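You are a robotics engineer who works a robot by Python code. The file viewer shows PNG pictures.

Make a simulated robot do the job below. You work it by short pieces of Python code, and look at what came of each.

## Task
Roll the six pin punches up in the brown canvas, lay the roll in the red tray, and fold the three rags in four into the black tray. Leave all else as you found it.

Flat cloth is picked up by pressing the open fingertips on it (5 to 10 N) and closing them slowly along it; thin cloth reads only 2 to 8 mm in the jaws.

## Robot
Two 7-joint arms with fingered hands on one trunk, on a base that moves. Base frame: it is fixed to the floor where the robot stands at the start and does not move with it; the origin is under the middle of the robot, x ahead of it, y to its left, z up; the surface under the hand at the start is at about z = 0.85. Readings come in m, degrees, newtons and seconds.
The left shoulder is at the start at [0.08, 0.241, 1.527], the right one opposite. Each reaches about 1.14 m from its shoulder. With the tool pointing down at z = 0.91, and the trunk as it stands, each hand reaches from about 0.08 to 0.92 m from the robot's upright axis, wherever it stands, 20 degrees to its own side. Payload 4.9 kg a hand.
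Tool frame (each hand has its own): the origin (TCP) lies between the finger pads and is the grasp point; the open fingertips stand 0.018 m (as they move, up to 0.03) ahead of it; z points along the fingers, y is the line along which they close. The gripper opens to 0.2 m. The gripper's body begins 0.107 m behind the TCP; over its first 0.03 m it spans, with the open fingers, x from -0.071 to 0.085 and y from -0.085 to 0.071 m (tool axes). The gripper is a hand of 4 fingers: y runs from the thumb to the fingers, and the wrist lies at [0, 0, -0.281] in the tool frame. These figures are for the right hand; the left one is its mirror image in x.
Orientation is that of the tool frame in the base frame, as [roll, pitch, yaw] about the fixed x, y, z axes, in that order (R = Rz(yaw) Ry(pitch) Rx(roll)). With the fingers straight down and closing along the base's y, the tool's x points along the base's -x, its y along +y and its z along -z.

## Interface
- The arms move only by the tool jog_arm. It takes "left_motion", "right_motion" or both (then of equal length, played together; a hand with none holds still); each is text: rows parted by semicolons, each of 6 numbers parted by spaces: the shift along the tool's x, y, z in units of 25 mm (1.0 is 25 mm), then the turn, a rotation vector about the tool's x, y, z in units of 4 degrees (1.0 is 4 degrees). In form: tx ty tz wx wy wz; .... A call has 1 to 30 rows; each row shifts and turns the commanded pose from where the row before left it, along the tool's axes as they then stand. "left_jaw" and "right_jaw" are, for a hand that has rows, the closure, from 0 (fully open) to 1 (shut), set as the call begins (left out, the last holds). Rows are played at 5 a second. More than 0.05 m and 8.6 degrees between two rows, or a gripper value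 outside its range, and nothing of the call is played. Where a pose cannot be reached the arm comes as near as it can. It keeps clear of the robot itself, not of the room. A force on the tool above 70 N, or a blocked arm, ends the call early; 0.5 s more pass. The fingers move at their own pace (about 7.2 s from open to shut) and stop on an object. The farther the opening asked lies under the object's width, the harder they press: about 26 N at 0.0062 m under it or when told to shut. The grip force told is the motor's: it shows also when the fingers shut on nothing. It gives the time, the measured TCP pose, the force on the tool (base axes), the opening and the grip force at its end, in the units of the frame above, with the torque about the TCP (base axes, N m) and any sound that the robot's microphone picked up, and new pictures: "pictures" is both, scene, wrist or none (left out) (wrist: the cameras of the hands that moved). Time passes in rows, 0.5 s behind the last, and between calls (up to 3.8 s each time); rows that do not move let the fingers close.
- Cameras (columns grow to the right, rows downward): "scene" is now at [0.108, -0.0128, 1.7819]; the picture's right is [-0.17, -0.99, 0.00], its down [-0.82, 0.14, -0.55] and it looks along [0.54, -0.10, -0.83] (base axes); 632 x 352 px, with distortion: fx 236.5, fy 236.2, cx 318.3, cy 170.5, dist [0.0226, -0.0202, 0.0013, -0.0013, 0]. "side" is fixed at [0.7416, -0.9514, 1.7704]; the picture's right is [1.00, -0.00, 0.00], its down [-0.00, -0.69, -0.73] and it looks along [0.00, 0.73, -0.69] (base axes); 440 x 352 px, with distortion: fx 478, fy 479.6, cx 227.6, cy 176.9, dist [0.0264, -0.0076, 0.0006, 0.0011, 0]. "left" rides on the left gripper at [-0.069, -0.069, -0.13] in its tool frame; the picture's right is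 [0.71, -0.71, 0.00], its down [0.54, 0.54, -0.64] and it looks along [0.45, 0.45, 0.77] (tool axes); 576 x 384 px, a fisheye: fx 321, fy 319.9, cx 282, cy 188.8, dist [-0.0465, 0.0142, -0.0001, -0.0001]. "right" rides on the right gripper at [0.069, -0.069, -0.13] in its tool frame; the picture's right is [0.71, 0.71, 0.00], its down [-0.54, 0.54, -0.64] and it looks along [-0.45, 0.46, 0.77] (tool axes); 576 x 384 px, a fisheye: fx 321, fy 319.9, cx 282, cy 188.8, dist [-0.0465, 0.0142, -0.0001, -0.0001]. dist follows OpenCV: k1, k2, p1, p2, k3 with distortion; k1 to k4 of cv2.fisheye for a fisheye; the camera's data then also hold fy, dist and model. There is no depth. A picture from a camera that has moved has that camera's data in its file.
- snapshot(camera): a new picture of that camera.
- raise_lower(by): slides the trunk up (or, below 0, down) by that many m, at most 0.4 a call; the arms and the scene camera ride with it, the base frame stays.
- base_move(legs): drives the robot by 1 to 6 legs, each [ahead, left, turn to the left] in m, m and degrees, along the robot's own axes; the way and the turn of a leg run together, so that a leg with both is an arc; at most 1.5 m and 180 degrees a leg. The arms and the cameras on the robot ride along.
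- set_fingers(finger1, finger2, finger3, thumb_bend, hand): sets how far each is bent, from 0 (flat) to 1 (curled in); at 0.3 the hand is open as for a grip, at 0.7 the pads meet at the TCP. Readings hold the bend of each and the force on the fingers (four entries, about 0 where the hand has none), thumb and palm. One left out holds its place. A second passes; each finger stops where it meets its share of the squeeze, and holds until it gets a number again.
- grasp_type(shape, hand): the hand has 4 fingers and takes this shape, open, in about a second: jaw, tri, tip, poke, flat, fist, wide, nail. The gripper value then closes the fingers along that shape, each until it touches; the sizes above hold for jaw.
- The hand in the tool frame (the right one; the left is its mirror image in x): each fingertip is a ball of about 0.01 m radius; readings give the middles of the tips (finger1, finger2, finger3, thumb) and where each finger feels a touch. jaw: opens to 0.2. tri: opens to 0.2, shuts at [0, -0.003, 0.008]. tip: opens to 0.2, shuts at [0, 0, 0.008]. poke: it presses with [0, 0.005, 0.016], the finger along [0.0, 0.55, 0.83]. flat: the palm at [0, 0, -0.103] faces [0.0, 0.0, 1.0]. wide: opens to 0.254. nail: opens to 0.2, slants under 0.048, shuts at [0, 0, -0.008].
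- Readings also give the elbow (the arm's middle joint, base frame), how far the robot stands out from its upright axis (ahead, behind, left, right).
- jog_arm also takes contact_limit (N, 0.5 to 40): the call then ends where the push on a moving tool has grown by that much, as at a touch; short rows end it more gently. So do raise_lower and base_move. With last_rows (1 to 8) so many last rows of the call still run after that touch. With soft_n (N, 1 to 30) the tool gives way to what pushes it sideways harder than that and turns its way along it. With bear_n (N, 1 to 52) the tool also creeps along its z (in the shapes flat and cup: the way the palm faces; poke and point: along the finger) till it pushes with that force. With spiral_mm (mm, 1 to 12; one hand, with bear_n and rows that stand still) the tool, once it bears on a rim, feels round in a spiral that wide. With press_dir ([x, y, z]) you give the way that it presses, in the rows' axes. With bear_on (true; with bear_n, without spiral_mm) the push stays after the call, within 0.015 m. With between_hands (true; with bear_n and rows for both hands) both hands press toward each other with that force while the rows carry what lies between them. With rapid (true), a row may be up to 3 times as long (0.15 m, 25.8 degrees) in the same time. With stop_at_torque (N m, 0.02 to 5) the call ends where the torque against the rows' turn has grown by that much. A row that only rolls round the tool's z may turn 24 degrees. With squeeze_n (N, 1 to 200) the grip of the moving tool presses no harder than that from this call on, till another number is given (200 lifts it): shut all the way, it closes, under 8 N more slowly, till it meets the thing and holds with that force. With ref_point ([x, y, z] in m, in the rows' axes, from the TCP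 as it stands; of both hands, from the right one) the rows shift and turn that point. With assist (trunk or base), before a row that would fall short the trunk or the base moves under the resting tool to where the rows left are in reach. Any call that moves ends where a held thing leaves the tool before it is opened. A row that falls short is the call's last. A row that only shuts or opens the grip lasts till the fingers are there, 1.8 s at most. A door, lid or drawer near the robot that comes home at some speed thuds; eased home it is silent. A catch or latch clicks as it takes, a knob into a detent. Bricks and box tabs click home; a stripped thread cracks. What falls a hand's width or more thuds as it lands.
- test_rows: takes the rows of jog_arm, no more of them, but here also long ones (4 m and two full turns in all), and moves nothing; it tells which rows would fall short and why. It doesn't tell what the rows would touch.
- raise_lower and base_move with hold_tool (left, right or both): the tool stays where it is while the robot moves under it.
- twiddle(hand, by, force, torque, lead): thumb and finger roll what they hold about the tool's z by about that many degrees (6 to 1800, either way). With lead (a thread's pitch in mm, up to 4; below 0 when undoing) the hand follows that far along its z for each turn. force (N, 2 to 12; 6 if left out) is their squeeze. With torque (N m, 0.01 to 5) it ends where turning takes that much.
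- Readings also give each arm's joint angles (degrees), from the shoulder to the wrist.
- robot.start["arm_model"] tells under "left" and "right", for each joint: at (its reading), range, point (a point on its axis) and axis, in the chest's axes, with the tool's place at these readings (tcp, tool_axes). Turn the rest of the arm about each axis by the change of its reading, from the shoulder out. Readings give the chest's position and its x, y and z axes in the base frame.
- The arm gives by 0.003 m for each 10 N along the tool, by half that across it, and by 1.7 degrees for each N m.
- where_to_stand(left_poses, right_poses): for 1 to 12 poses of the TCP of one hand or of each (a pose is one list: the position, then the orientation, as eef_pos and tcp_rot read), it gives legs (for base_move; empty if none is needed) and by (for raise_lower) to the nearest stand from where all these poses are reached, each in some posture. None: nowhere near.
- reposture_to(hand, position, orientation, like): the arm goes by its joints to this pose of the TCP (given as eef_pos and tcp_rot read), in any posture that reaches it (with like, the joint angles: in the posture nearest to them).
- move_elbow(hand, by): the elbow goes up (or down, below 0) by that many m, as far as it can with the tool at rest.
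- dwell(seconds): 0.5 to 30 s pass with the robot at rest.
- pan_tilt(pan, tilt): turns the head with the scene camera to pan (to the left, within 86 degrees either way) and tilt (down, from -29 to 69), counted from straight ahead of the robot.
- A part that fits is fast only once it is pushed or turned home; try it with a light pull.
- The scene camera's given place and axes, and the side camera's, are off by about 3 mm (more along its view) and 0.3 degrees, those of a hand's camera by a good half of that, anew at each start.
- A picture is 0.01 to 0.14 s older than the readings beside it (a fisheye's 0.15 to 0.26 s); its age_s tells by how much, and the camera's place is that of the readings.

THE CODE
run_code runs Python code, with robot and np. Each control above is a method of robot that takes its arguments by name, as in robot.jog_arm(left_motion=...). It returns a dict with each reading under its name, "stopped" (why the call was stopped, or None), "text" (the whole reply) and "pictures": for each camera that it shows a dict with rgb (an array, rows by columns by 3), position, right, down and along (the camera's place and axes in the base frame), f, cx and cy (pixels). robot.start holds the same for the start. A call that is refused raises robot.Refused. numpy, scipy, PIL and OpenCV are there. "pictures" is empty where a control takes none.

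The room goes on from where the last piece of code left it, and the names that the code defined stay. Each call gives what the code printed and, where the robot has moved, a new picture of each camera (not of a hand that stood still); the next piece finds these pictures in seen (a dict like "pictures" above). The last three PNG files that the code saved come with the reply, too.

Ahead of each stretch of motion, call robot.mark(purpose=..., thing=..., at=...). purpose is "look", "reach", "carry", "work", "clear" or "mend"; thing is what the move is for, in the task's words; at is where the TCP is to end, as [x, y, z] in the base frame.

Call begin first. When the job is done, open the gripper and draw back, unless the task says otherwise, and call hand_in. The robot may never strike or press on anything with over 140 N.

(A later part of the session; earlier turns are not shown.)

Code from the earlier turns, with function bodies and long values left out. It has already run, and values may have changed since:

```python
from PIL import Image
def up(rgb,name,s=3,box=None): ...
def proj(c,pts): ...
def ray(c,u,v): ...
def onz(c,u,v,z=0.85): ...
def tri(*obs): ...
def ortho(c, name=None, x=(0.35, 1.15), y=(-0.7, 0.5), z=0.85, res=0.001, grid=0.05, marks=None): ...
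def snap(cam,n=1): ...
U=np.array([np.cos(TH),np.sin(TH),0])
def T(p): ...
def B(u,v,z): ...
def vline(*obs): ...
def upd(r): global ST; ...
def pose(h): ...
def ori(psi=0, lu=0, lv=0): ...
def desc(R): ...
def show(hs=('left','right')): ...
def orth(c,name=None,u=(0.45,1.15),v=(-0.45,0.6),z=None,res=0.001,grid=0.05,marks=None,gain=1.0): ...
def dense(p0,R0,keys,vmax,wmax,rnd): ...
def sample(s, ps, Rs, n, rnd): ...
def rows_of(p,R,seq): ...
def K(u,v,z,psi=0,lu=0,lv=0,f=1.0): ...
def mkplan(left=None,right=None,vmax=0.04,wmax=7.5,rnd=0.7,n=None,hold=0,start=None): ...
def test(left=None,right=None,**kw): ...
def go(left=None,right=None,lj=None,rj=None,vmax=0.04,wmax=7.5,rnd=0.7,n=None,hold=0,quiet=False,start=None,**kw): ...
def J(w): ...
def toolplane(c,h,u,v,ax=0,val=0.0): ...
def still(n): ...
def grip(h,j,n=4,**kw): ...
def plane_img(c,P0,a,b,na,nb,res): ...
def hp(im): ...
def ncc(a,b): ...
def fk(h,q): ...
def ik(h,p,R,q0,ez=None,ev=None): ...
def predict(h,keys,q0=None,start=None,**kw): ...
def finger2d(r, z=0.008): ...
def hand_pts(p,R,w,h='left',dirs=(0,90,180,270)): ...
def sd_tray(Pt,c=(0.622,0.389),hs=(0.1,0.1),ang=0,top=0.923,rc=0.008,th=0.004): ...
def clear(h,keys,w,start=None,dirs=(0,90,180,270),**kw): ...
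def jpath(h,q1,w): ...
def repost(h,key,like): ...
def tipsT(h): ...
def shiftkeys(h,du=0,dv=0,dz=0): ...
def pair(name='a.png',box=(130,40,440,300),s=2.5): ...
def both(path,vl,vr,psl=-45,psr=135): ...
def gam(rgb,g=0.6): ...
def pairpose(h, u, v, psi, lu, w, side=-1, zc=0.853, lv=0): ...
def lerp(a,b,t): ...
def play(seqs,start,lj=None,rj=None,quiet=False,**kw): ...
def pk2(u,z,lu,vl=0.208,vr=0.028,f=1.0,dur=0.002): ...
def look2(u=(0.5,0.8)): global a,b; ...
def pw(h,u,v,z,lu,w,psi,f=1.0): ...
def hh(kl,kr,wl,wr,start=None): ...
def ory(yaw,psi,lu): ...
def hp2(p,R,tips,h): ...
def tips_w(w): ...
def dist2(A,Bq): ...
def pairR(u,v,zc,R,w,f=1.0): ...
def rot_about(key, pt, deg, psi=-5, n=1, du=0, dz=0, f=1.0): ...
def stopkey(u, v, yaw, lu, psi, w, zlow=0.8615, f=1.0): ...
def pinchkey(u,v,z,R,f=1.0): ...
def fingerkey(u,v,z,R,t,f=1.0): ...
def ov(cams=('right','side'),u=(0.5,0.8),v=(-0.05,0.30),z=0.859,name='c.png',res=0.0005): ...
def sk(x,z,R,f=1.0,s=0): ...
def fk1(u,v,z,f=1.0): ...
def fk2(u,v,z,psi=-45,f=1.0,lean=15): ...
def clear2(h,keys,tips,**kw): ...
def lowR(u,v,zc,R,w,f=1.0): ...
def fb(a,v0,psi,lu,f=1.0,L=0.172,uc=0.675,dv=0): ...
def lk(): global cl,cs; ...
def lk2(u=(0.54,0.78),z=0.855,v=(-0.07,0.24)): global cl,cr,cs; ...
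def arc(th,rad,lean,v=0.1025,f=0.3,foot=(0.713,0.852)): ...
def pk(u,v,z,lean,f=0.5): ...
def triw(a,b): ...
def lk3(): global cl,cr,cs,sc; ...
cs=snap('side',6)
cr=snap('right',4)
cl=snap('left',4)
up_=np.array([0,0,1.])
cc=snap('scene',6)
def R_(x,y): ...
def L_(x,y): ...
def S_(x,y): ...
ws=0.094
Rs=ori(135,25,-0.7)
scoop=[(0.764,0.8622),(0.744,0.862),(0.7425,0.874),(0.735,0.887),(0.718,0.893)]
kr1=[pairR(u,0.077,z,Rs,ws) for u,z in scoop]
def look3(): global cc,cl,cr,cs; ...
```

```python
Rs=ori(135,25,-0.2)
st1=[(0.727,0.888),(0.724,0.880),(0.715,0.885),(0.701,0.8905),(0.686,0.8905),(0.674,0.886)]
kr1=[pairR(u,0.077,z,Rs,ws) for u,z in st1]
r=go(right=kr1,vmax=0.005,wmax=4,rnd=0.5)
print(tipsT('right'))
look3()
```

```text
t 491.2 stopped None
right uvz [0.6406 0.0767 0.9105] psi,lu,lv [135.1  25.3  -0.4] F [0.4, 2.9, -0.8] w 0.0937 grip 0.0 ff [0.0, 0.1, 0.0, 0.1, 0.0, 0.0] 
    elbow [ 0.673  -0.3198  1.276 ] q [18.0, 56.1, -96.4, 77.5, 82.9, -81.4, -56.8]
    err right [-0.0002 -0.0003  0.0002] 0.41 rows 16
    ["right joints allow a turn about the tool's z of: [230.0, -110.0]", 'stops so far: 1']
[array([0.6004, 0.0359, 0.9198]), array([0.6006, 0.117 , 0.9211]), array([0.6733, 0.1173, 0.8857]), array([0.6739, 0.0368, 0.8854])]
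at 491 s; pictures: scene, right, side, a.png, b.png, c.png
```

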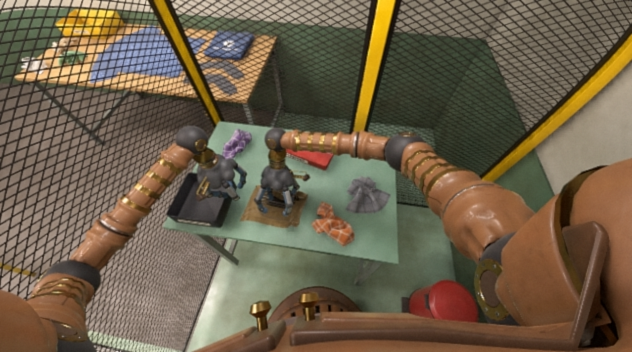

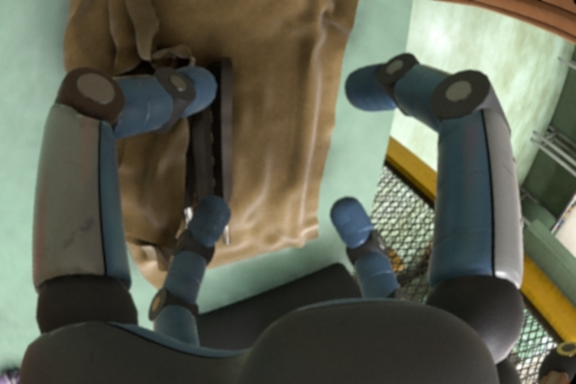

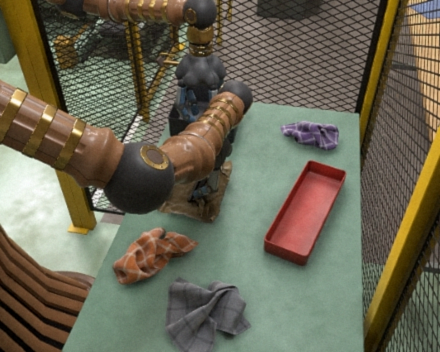

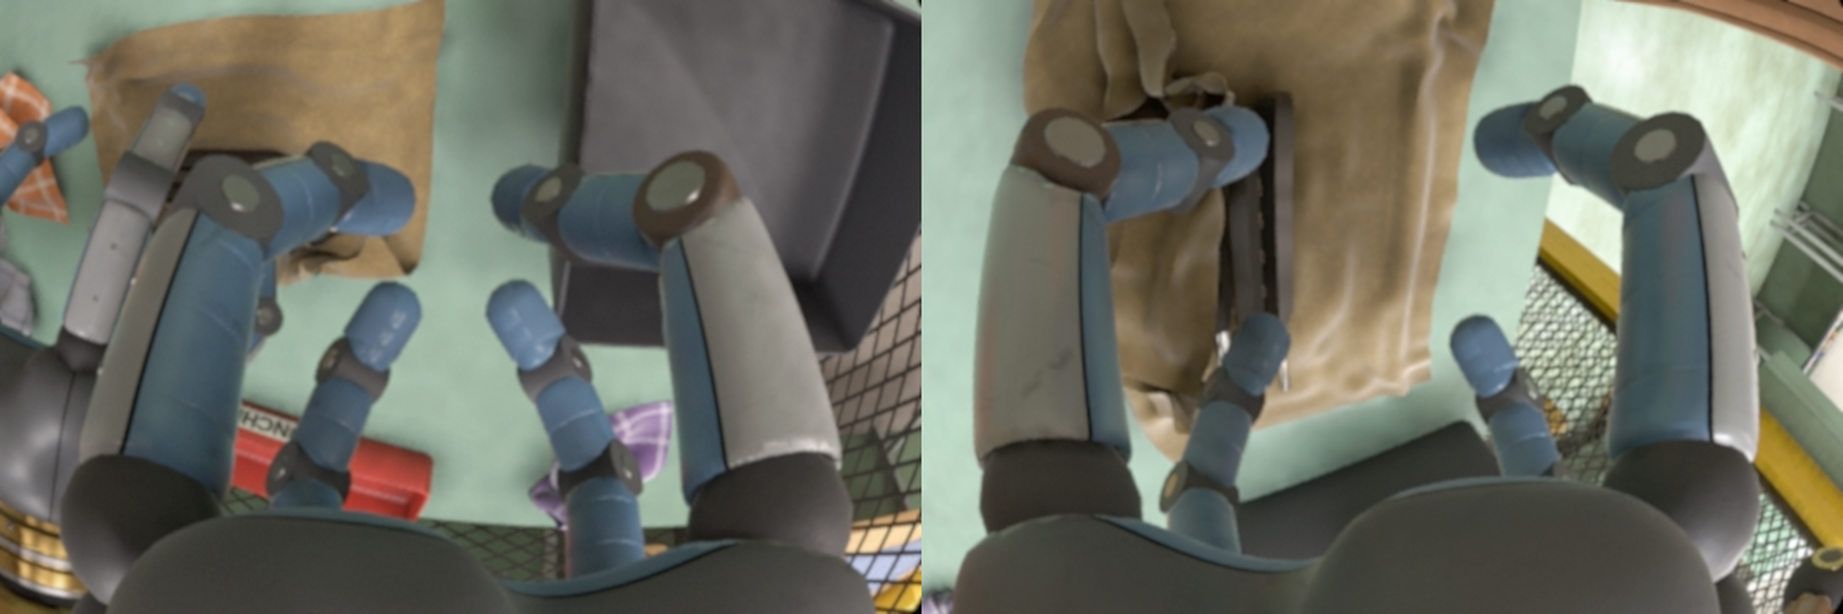

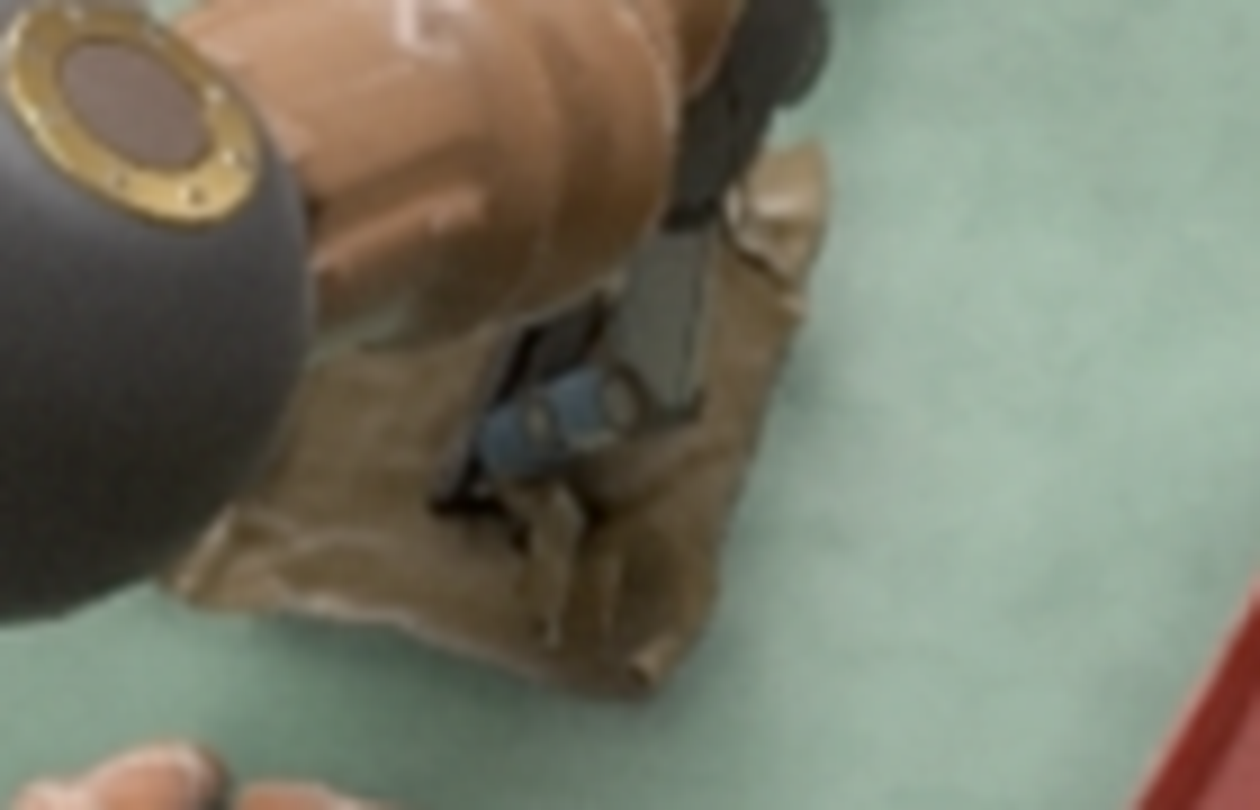

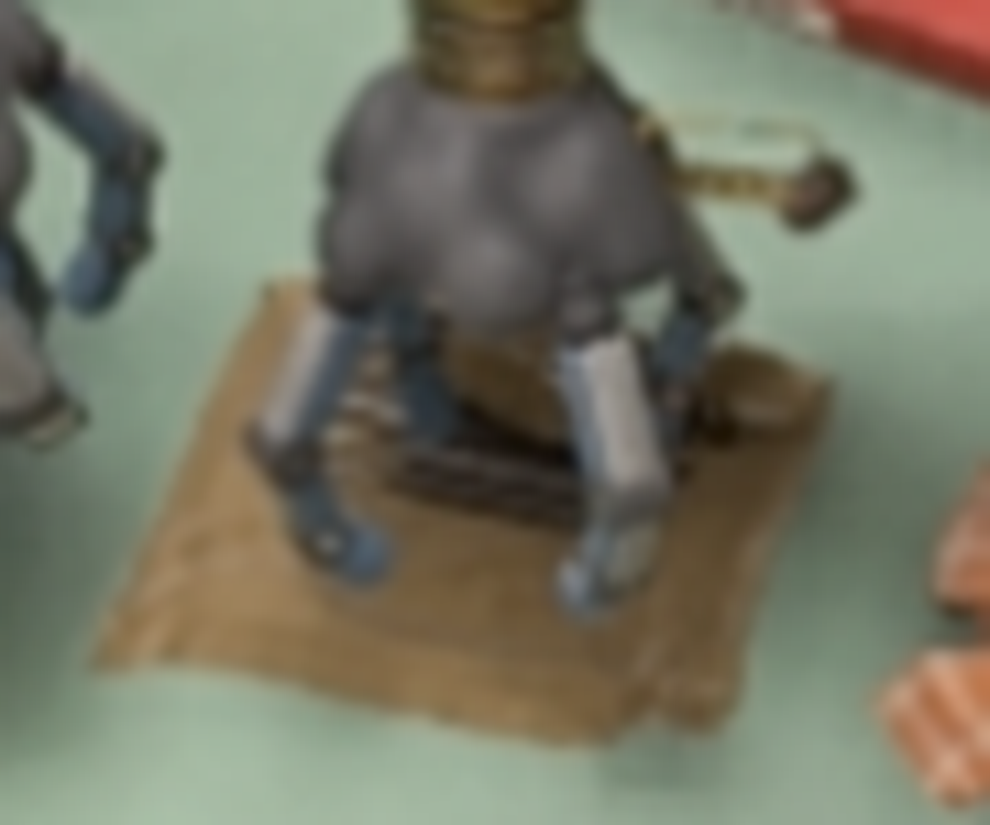

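```python
Image.fromarray(np.hstack([orth(c,None,u=(0.53,0.78),v=(-0.05,0.24),z=0.864,res=0.0005,gain=1.5,grid=0.02,marks=tipsT('right')) for c in (cl,cr,cs)])).save('c.png')
up(gam(cr['rgb'],0.65),'a.png',4,box=(50,0,370,300))
```

```text
at 491 s; pictures: c.png, a.png
```

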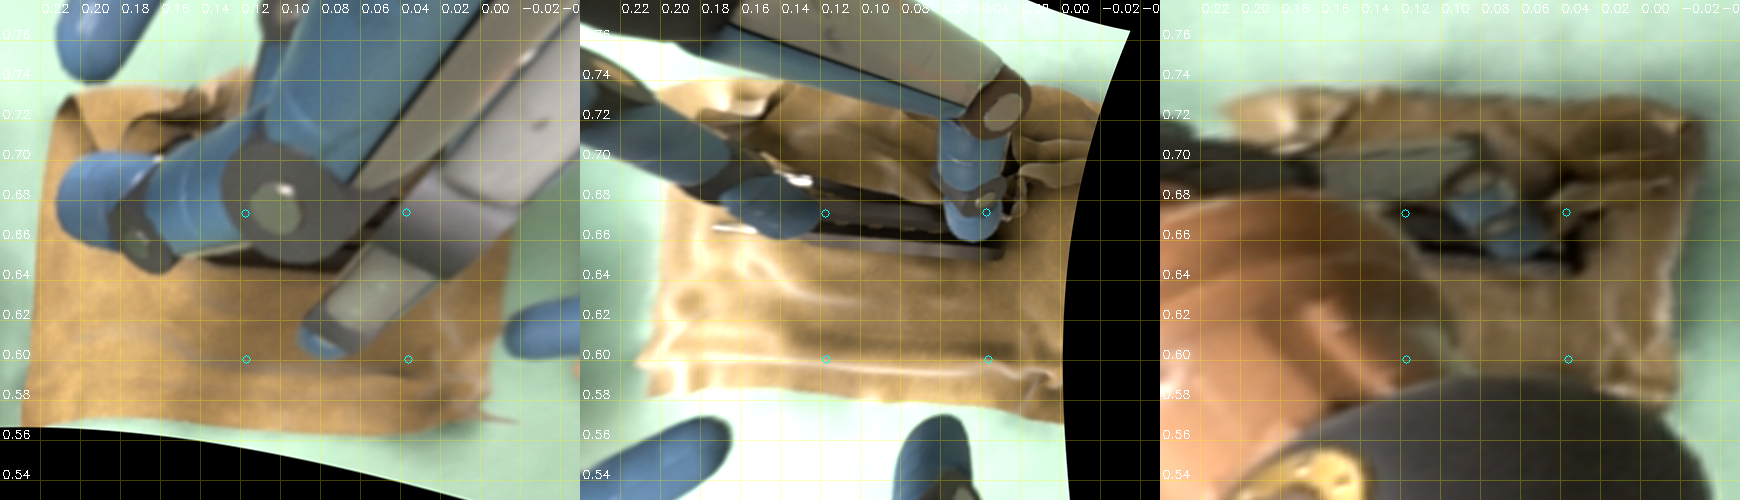

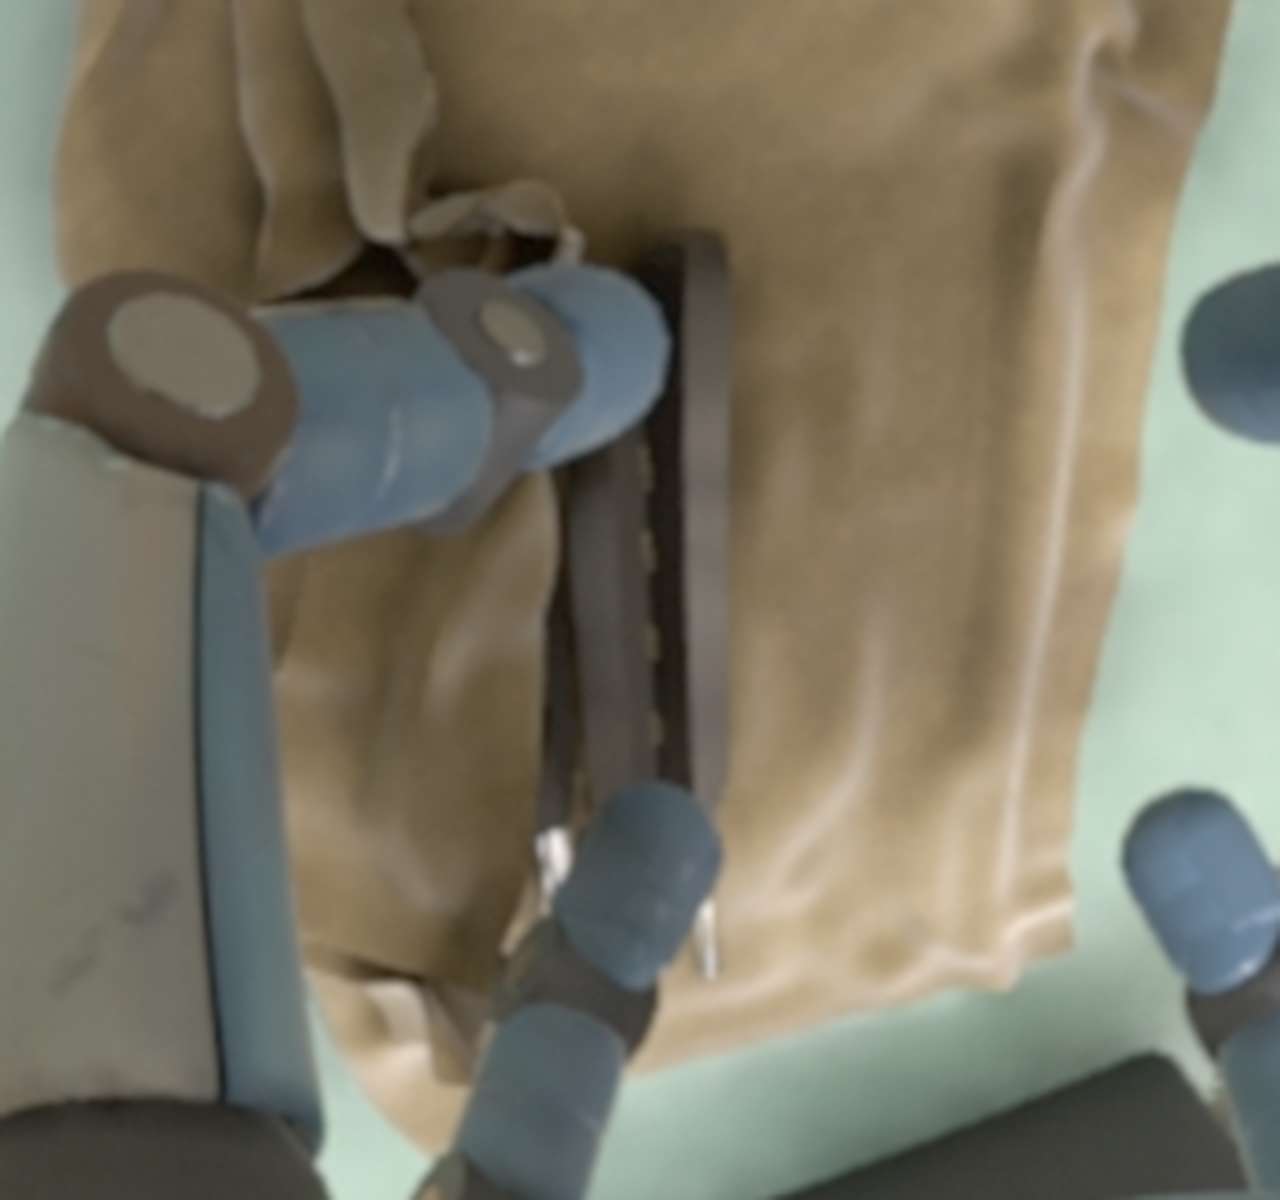

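```python
ws=0.106
Rs=ori(135,25,0.0)
kA=[pairR(0.69,0.079,0.905,Rs,ws),pairR(0.728,0.079,0.902,Rs,ws),pairR(0.733,0.079,0.886,Rs,ws,0.7),pairR(0.732,0.079,0.8755,Rs,ws,0.4)]
robot.mark(purpose='work',thing='brown canvas',at=[float(x) for x in pairR(0.645,0.079,0.875,Rs,ws)[0]])
r=go(right=kA,rj=J(ws),vmax=0.012,rnd=0.5)
print(tipsT('right'))
look3()
```

```text
t 494.1 stopped None
right uvz [0.6951 0.0793 0.902 ] psi,lu,lv [135.   24.8   0. ] F [0.4, 2.4, -0.3] w 0.1053 grip 0.1 ff [0.0, 0.0, 0.0, 0.0, 0.0, 0.0] 
    elbow [ 0.677  -0.2967  1.287 ] q [14.5, 57.6, -93.8, 67.2, 84.8, -82.0, -64.1]
    err right [0.0001 0.0003 0.0004] 0.17 rows 11
    ["right joints allow a turn about the tool's z of: [240.0, -100.0]", 'stops so far: 1']
[array([0.6522, 0.0349, 0.9132]), array([0.6519, 0.1232, 0.9129]), array([0.7317, 0.1232, 0.8765]), array([0.7323, 0.0344, 0.8764])]
at 494 s; pictures: scene, right, side, a.png, b.png, c.png
```

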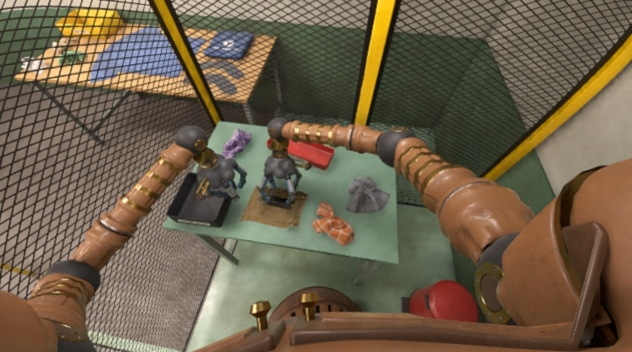

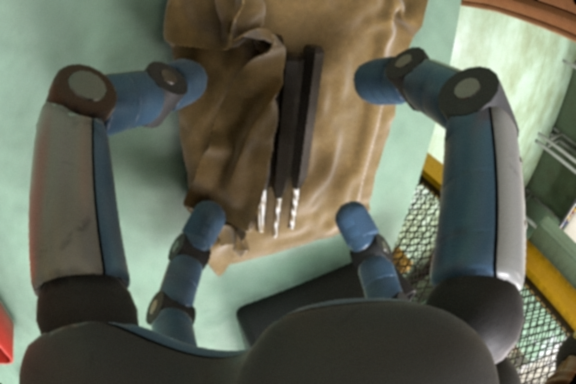

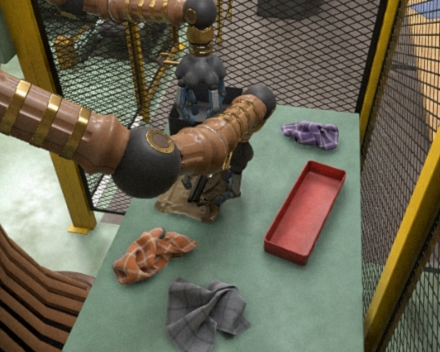

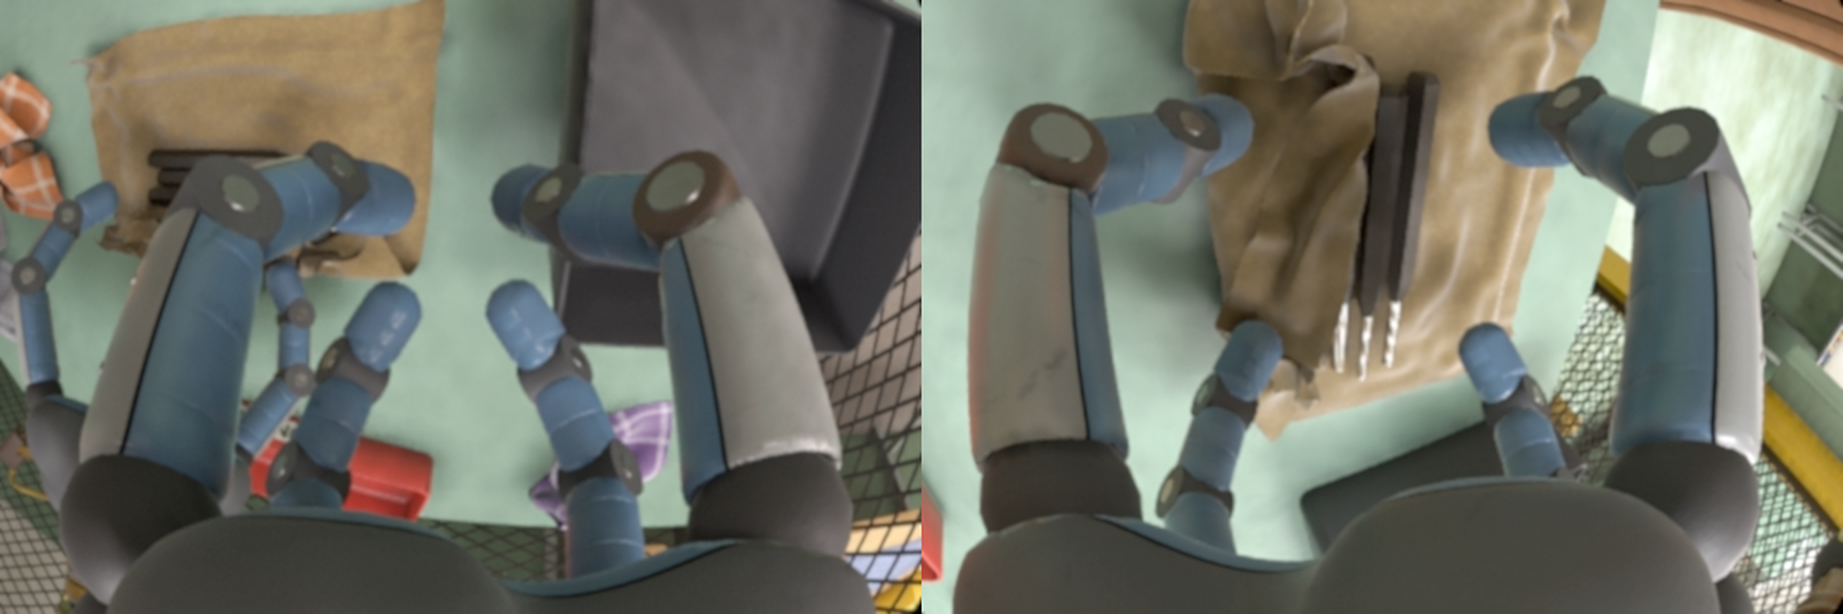

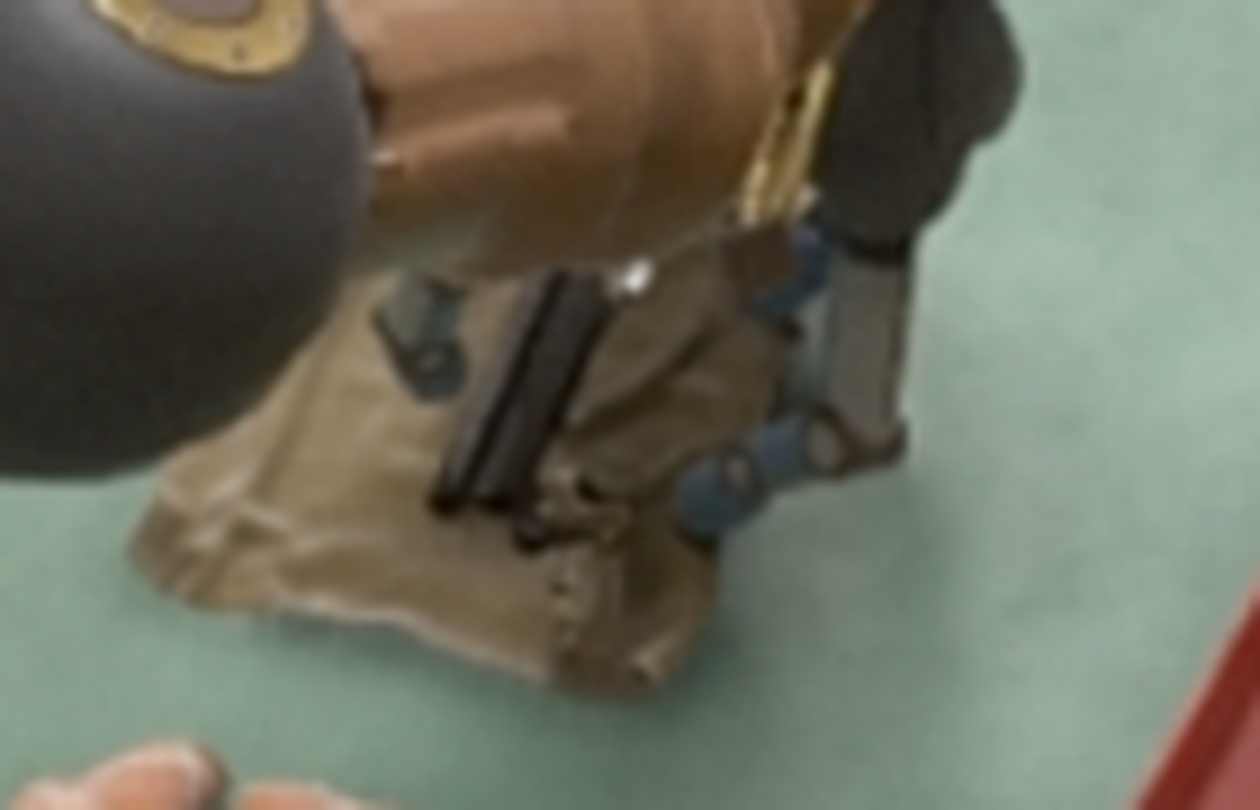

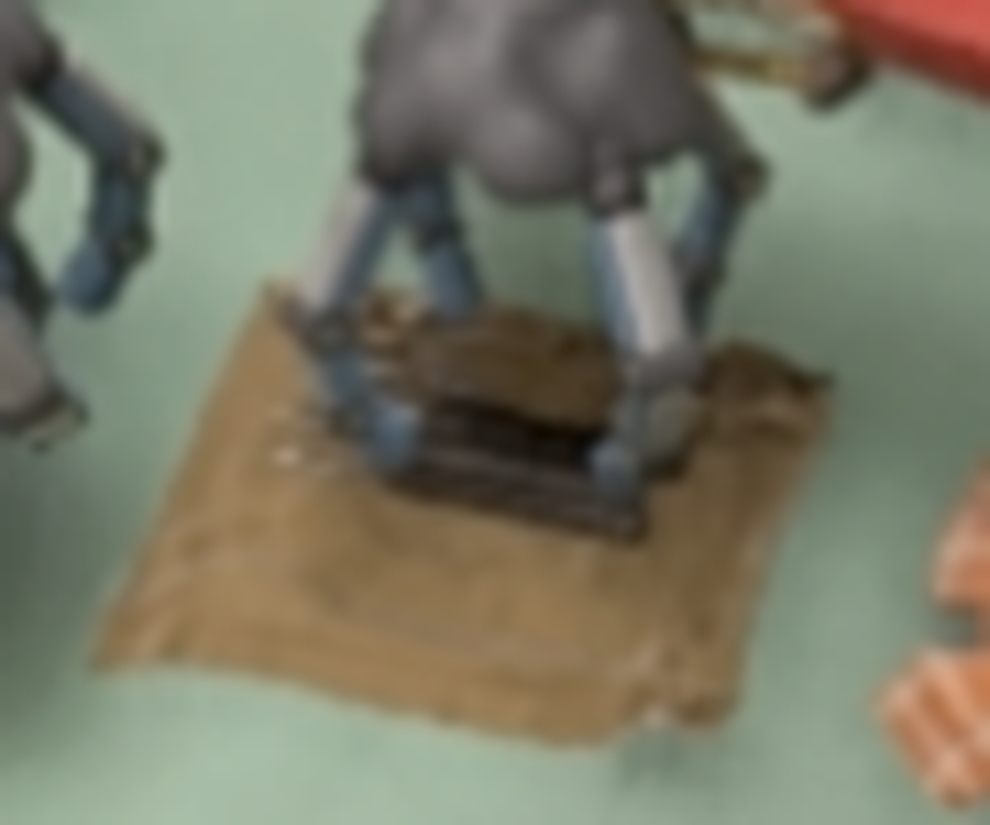

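```python
def pdir(h,d=(0,0,-1.)):
    return [float(x) for x in pose(h)[1].inv().apply(d)]
p0,R0=pose('right')
kB=[(p0-0.001*up_,R0,0.15),(p0-0.001*up_-0.082*U,R0,1.0)]
r=go(right=kB,vmax=0.005,rnd=0.5,bear_n=3,press_dir=pdir('right'))
print(tipsT('right'))
look3()
```

```text
t 498.5 stopped None
right uvz [0.6131 0.0795 0.9007] psi,lu,lv [ 1.351e+02  2.460e+01 -1.000e-01] F [1.4, 3.9, 3.7] w 0.1063 grip 0.0 ff [0.0, 0.1, 0.1, 0.0, 0.1, 0.1] 
    elbow [ 0.663  -0.3206  1.261 ] q [18.2, 54.0, -96.7, 80.3, 79.6, -81.4, -53.5]
    err right [-0.0001  0.0002 -0.0003] 0.32 rows 19
    ["right joints allow a turn about the tool's z of: [230.0, -110.0]", 'stops so far: 1']
[array([0.5701, 0.0351, 0.9116]), array([0.5697, 0.1234, 0.9116]), array([0.6493, 0.1244, 0.8752]), array([0.6504, 0.0347, 0.8751])]
at 499 s; pictures: scene, right, side, a.png, b.png, c.png
```

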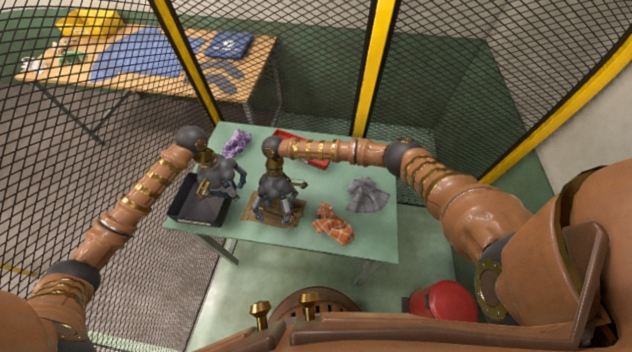

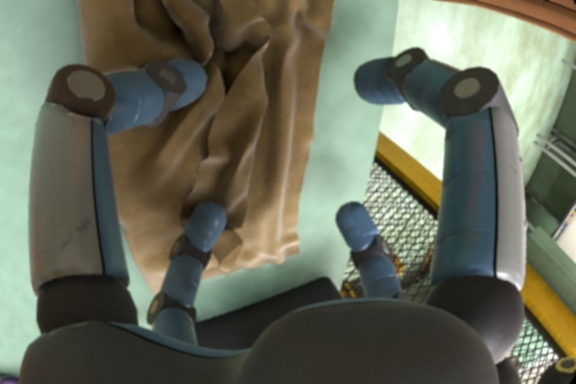

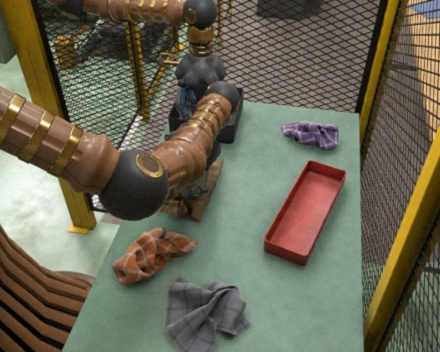

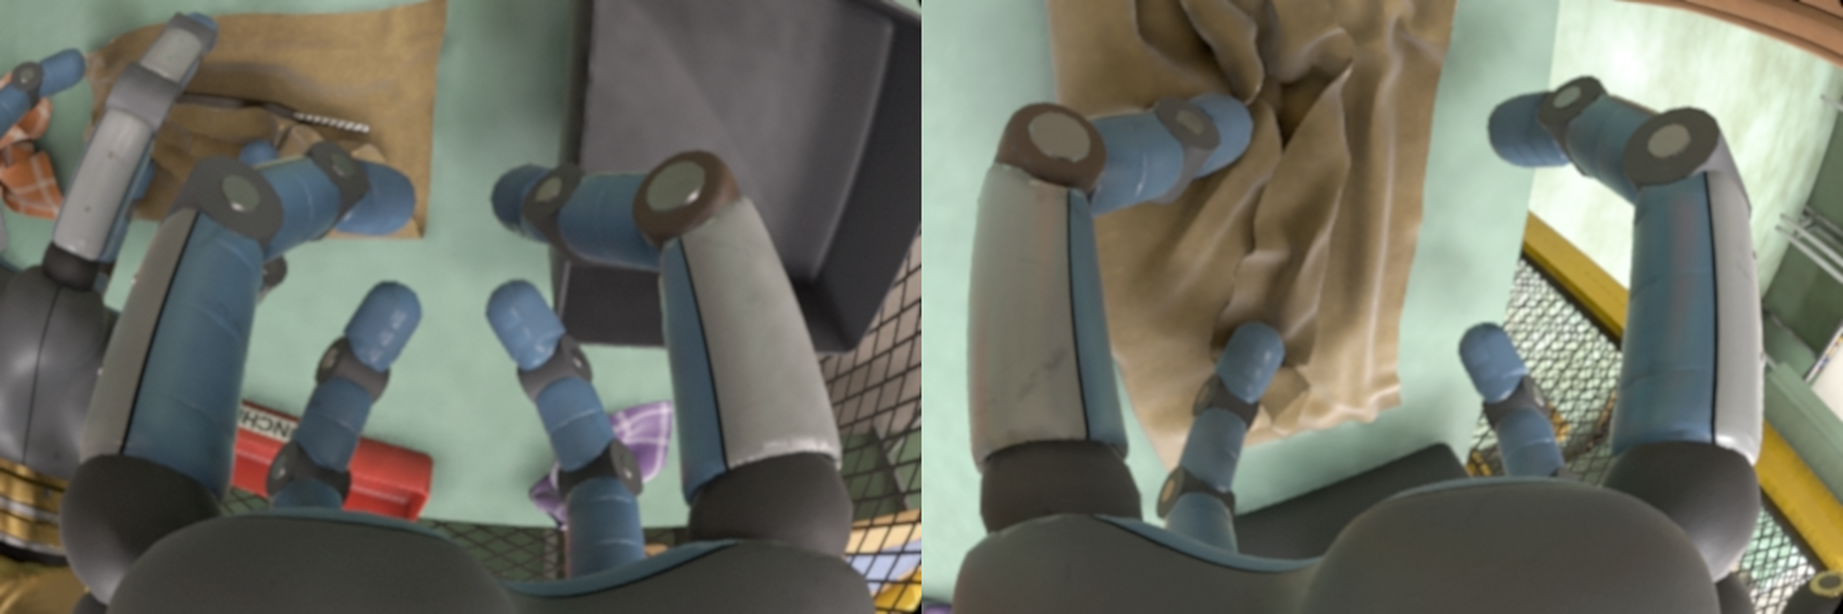

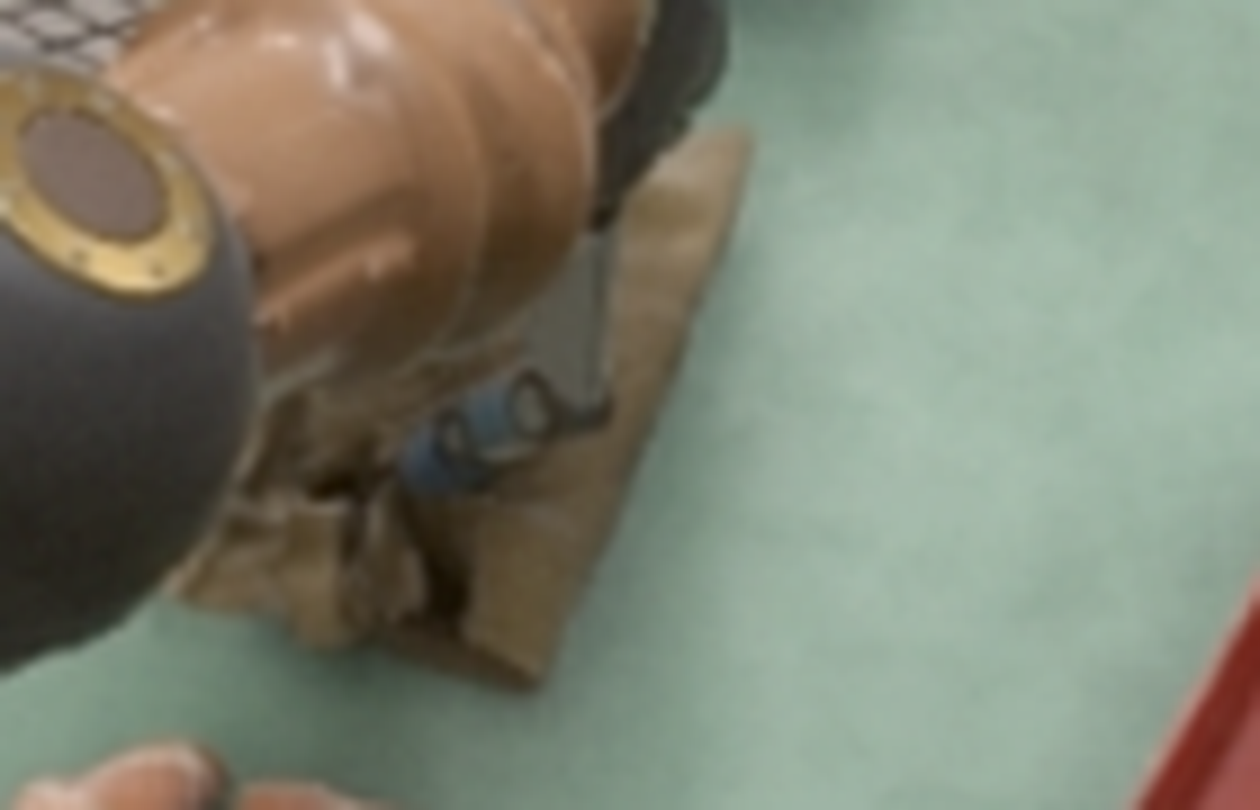

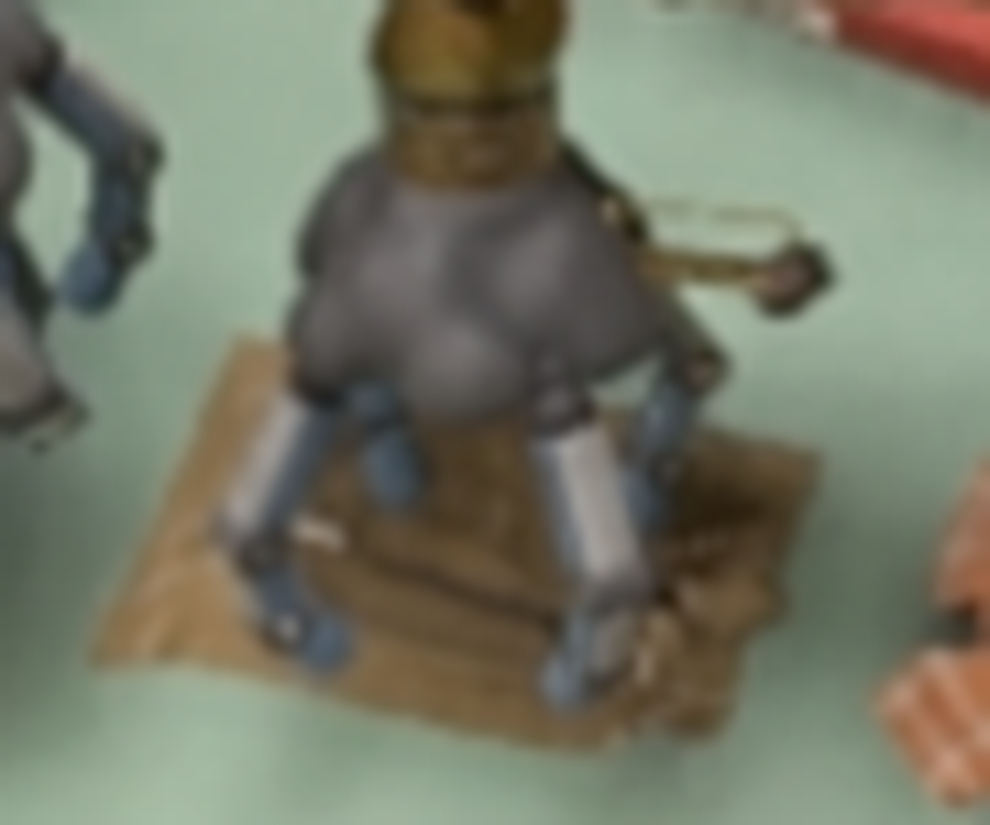

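```python
p0,R0=pose('right')
robot.mark(purpose='mend',thing='brown canvas',at=[float(x) for x in pairR(0.83,0.079,0.862,ori(135,17,0),ws)[0]])
r=go(right=[(p0+0.056*U,R0,1.0)],vmax=0.005,rnd=0.5,bear_n=2.5,press_dir=pdir('right'))
print(tipsT('right'))
look3()
```

```text
t 501.9 stopped None
right uvz [0.6693 0.0792 0.9021] psi,lu,lv [1.35e+02 2.47e+01 1.00e-01] F [-0.9, 1.3, 2.1] w 0.1072 grip 0.0 ff [0.1, 0.0, 0.0, 0.1, 0.8, 0.0] 
    elbow [ 0.6695 -0.3062  1.273 ] q [15.9, 55.5, -93.2, 71.8, 81.7, -83.0, -60.6]
    err right [ 0.0003 -0.0003  0.0014] 0.32 rows 13
    ["right joints allow a turn about the tool's z of: [240.0, -110.0]", 'stops so far: 1']
[array([0.6264, 0.0349, 0.9133]), array([0.6261, 0.1232, 0.9128]), array([0.7088, 0.1249, 0.8757]), array([0.7065, 0.0342, 0.8766])]
at 502 s; pictures: scene, right, side, a.png, b.png, c.png
```

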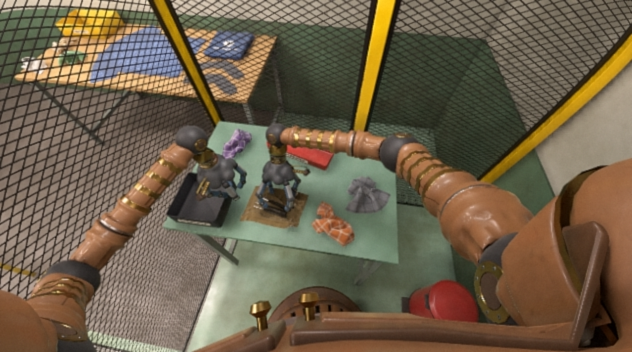

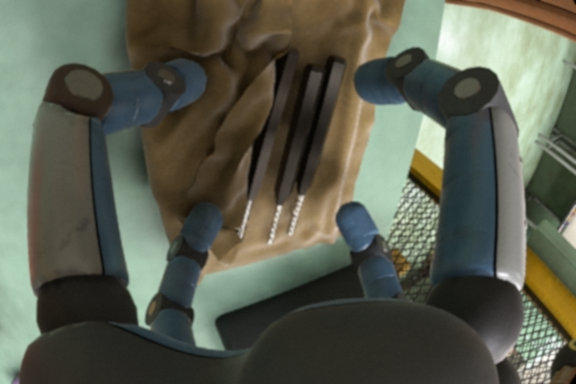

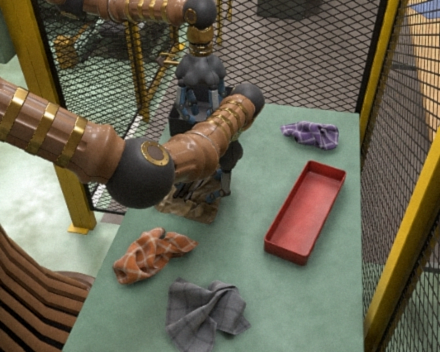

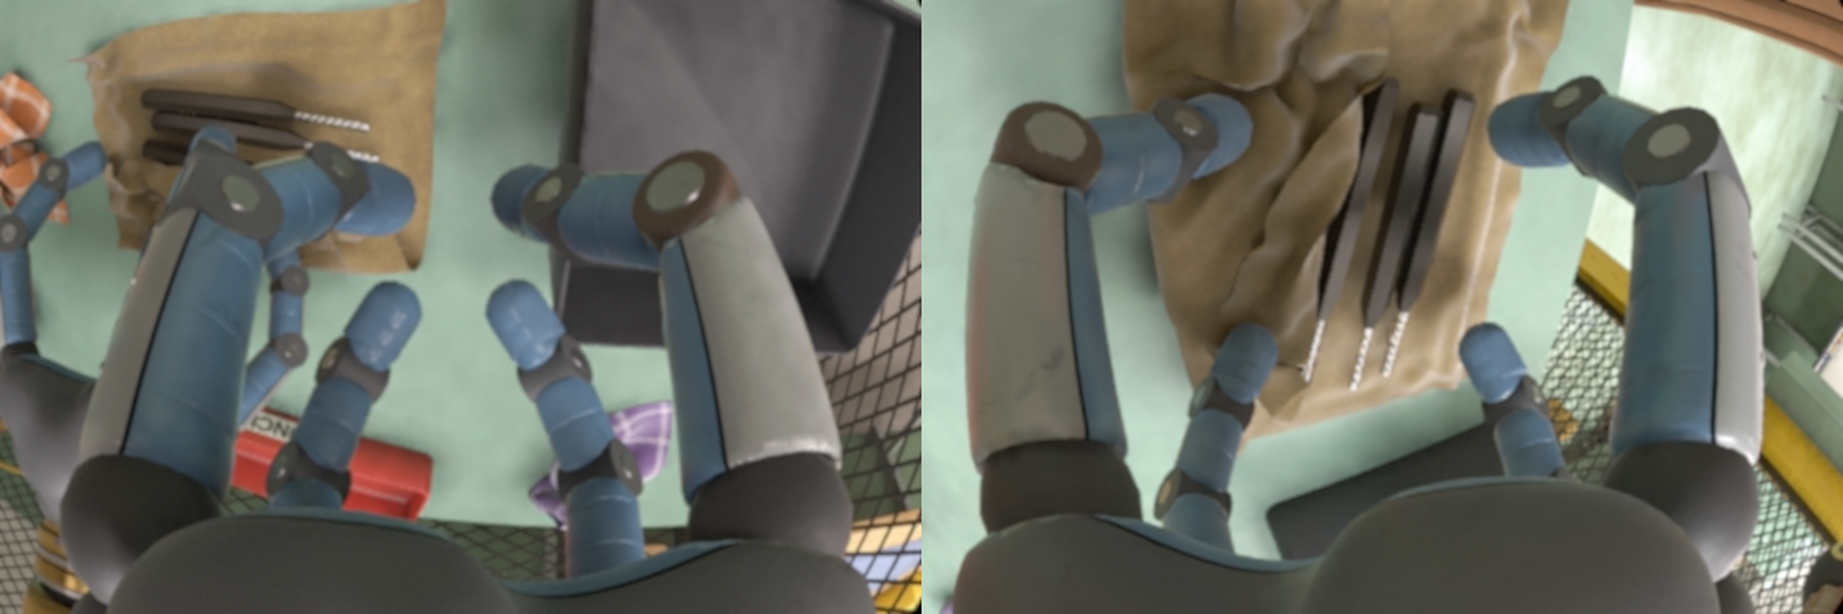

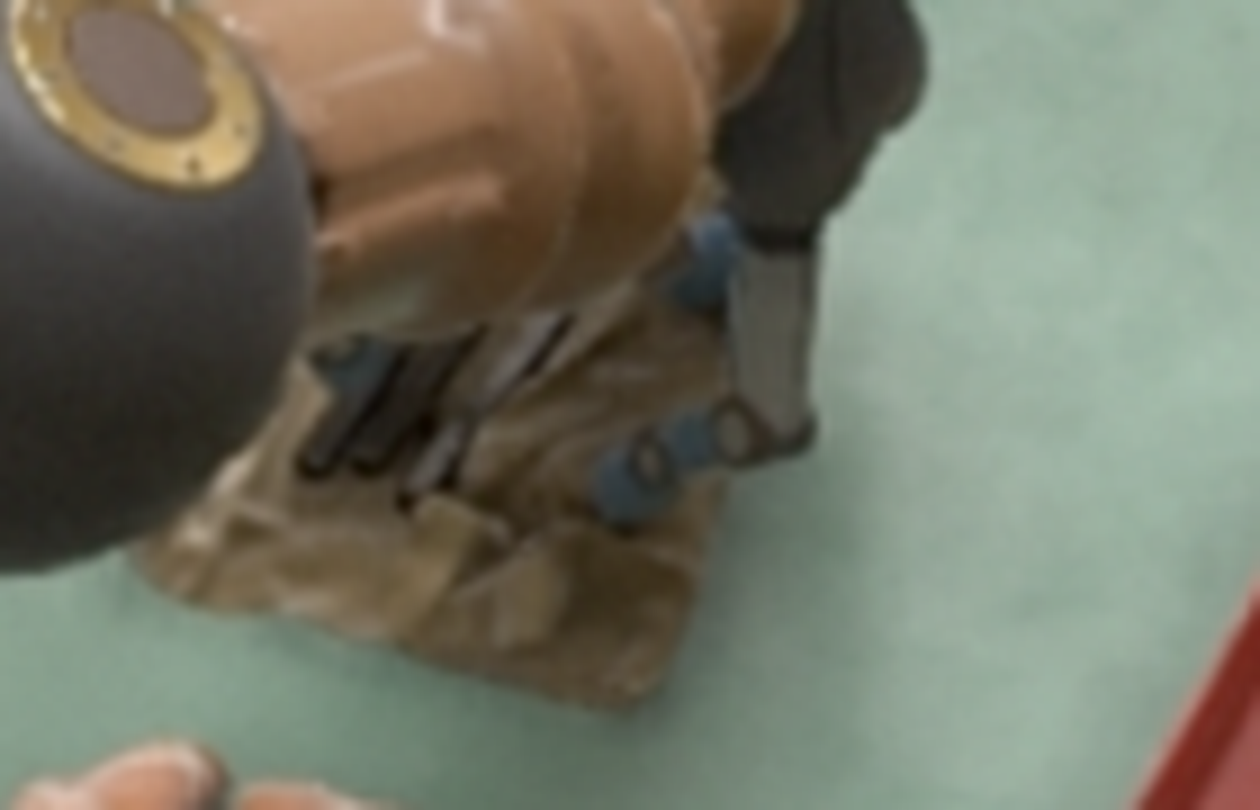

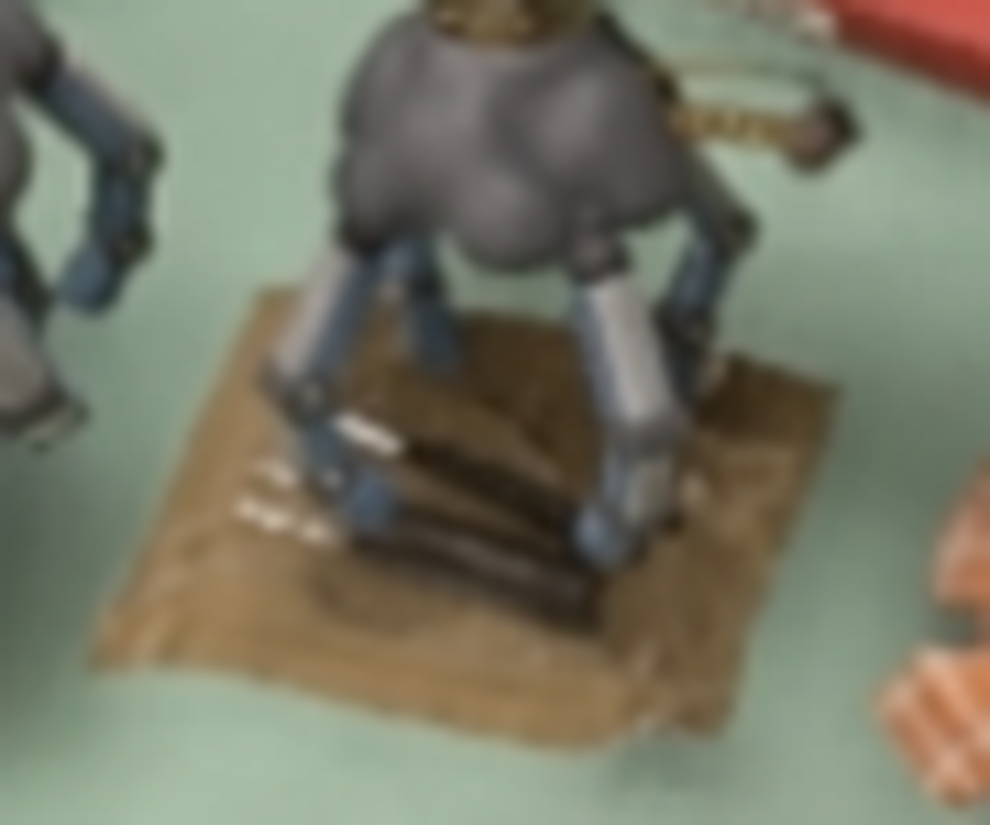

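```python
Rs2=ori(135,20,0)
k1=[pairR(0.79,0.079,0.876,Rs2,ws)]
r=go(right=k1,vmax=0.005,rnd=0.5,bear_n=2.5,press_dir=pdir('right'))
print(tipsT('right'))
look3()
```

```text
t 506.2 stopped None
right uvz [0.7509 0.0793 0.8947] psi,lu,lv [1.351e+02 2.030e+01 1.000e-01] F [-0.9, 1.5, 0.8] w 0.1059 grip 0.0 ff [0.0, 0.1, 0.0, 0.1, 0.1, 0.0] 
    elbow [ 0.6759 -0.2797  1.29  ] q [12.0, 57.8, -89.9, 60.1, 80.4, -82.2, -68.9]
    err right [ 0.      0.0003 -0.0041] 0.35 rows 18
    ["right joints allow a turn about the tool's z of: [240.0, -100.0]", 'stops so far: 1']
[array([0.7073, 0.035 , 0.9025]), array([0.7069, 0.1233, 0.9022]), array([0.79  , 0.1236, 0.8719]), array([0.79  , 0.0345, 0.8721])]
at 506 s; pictures: scene, right, side, a.png, b.png, c.png
```

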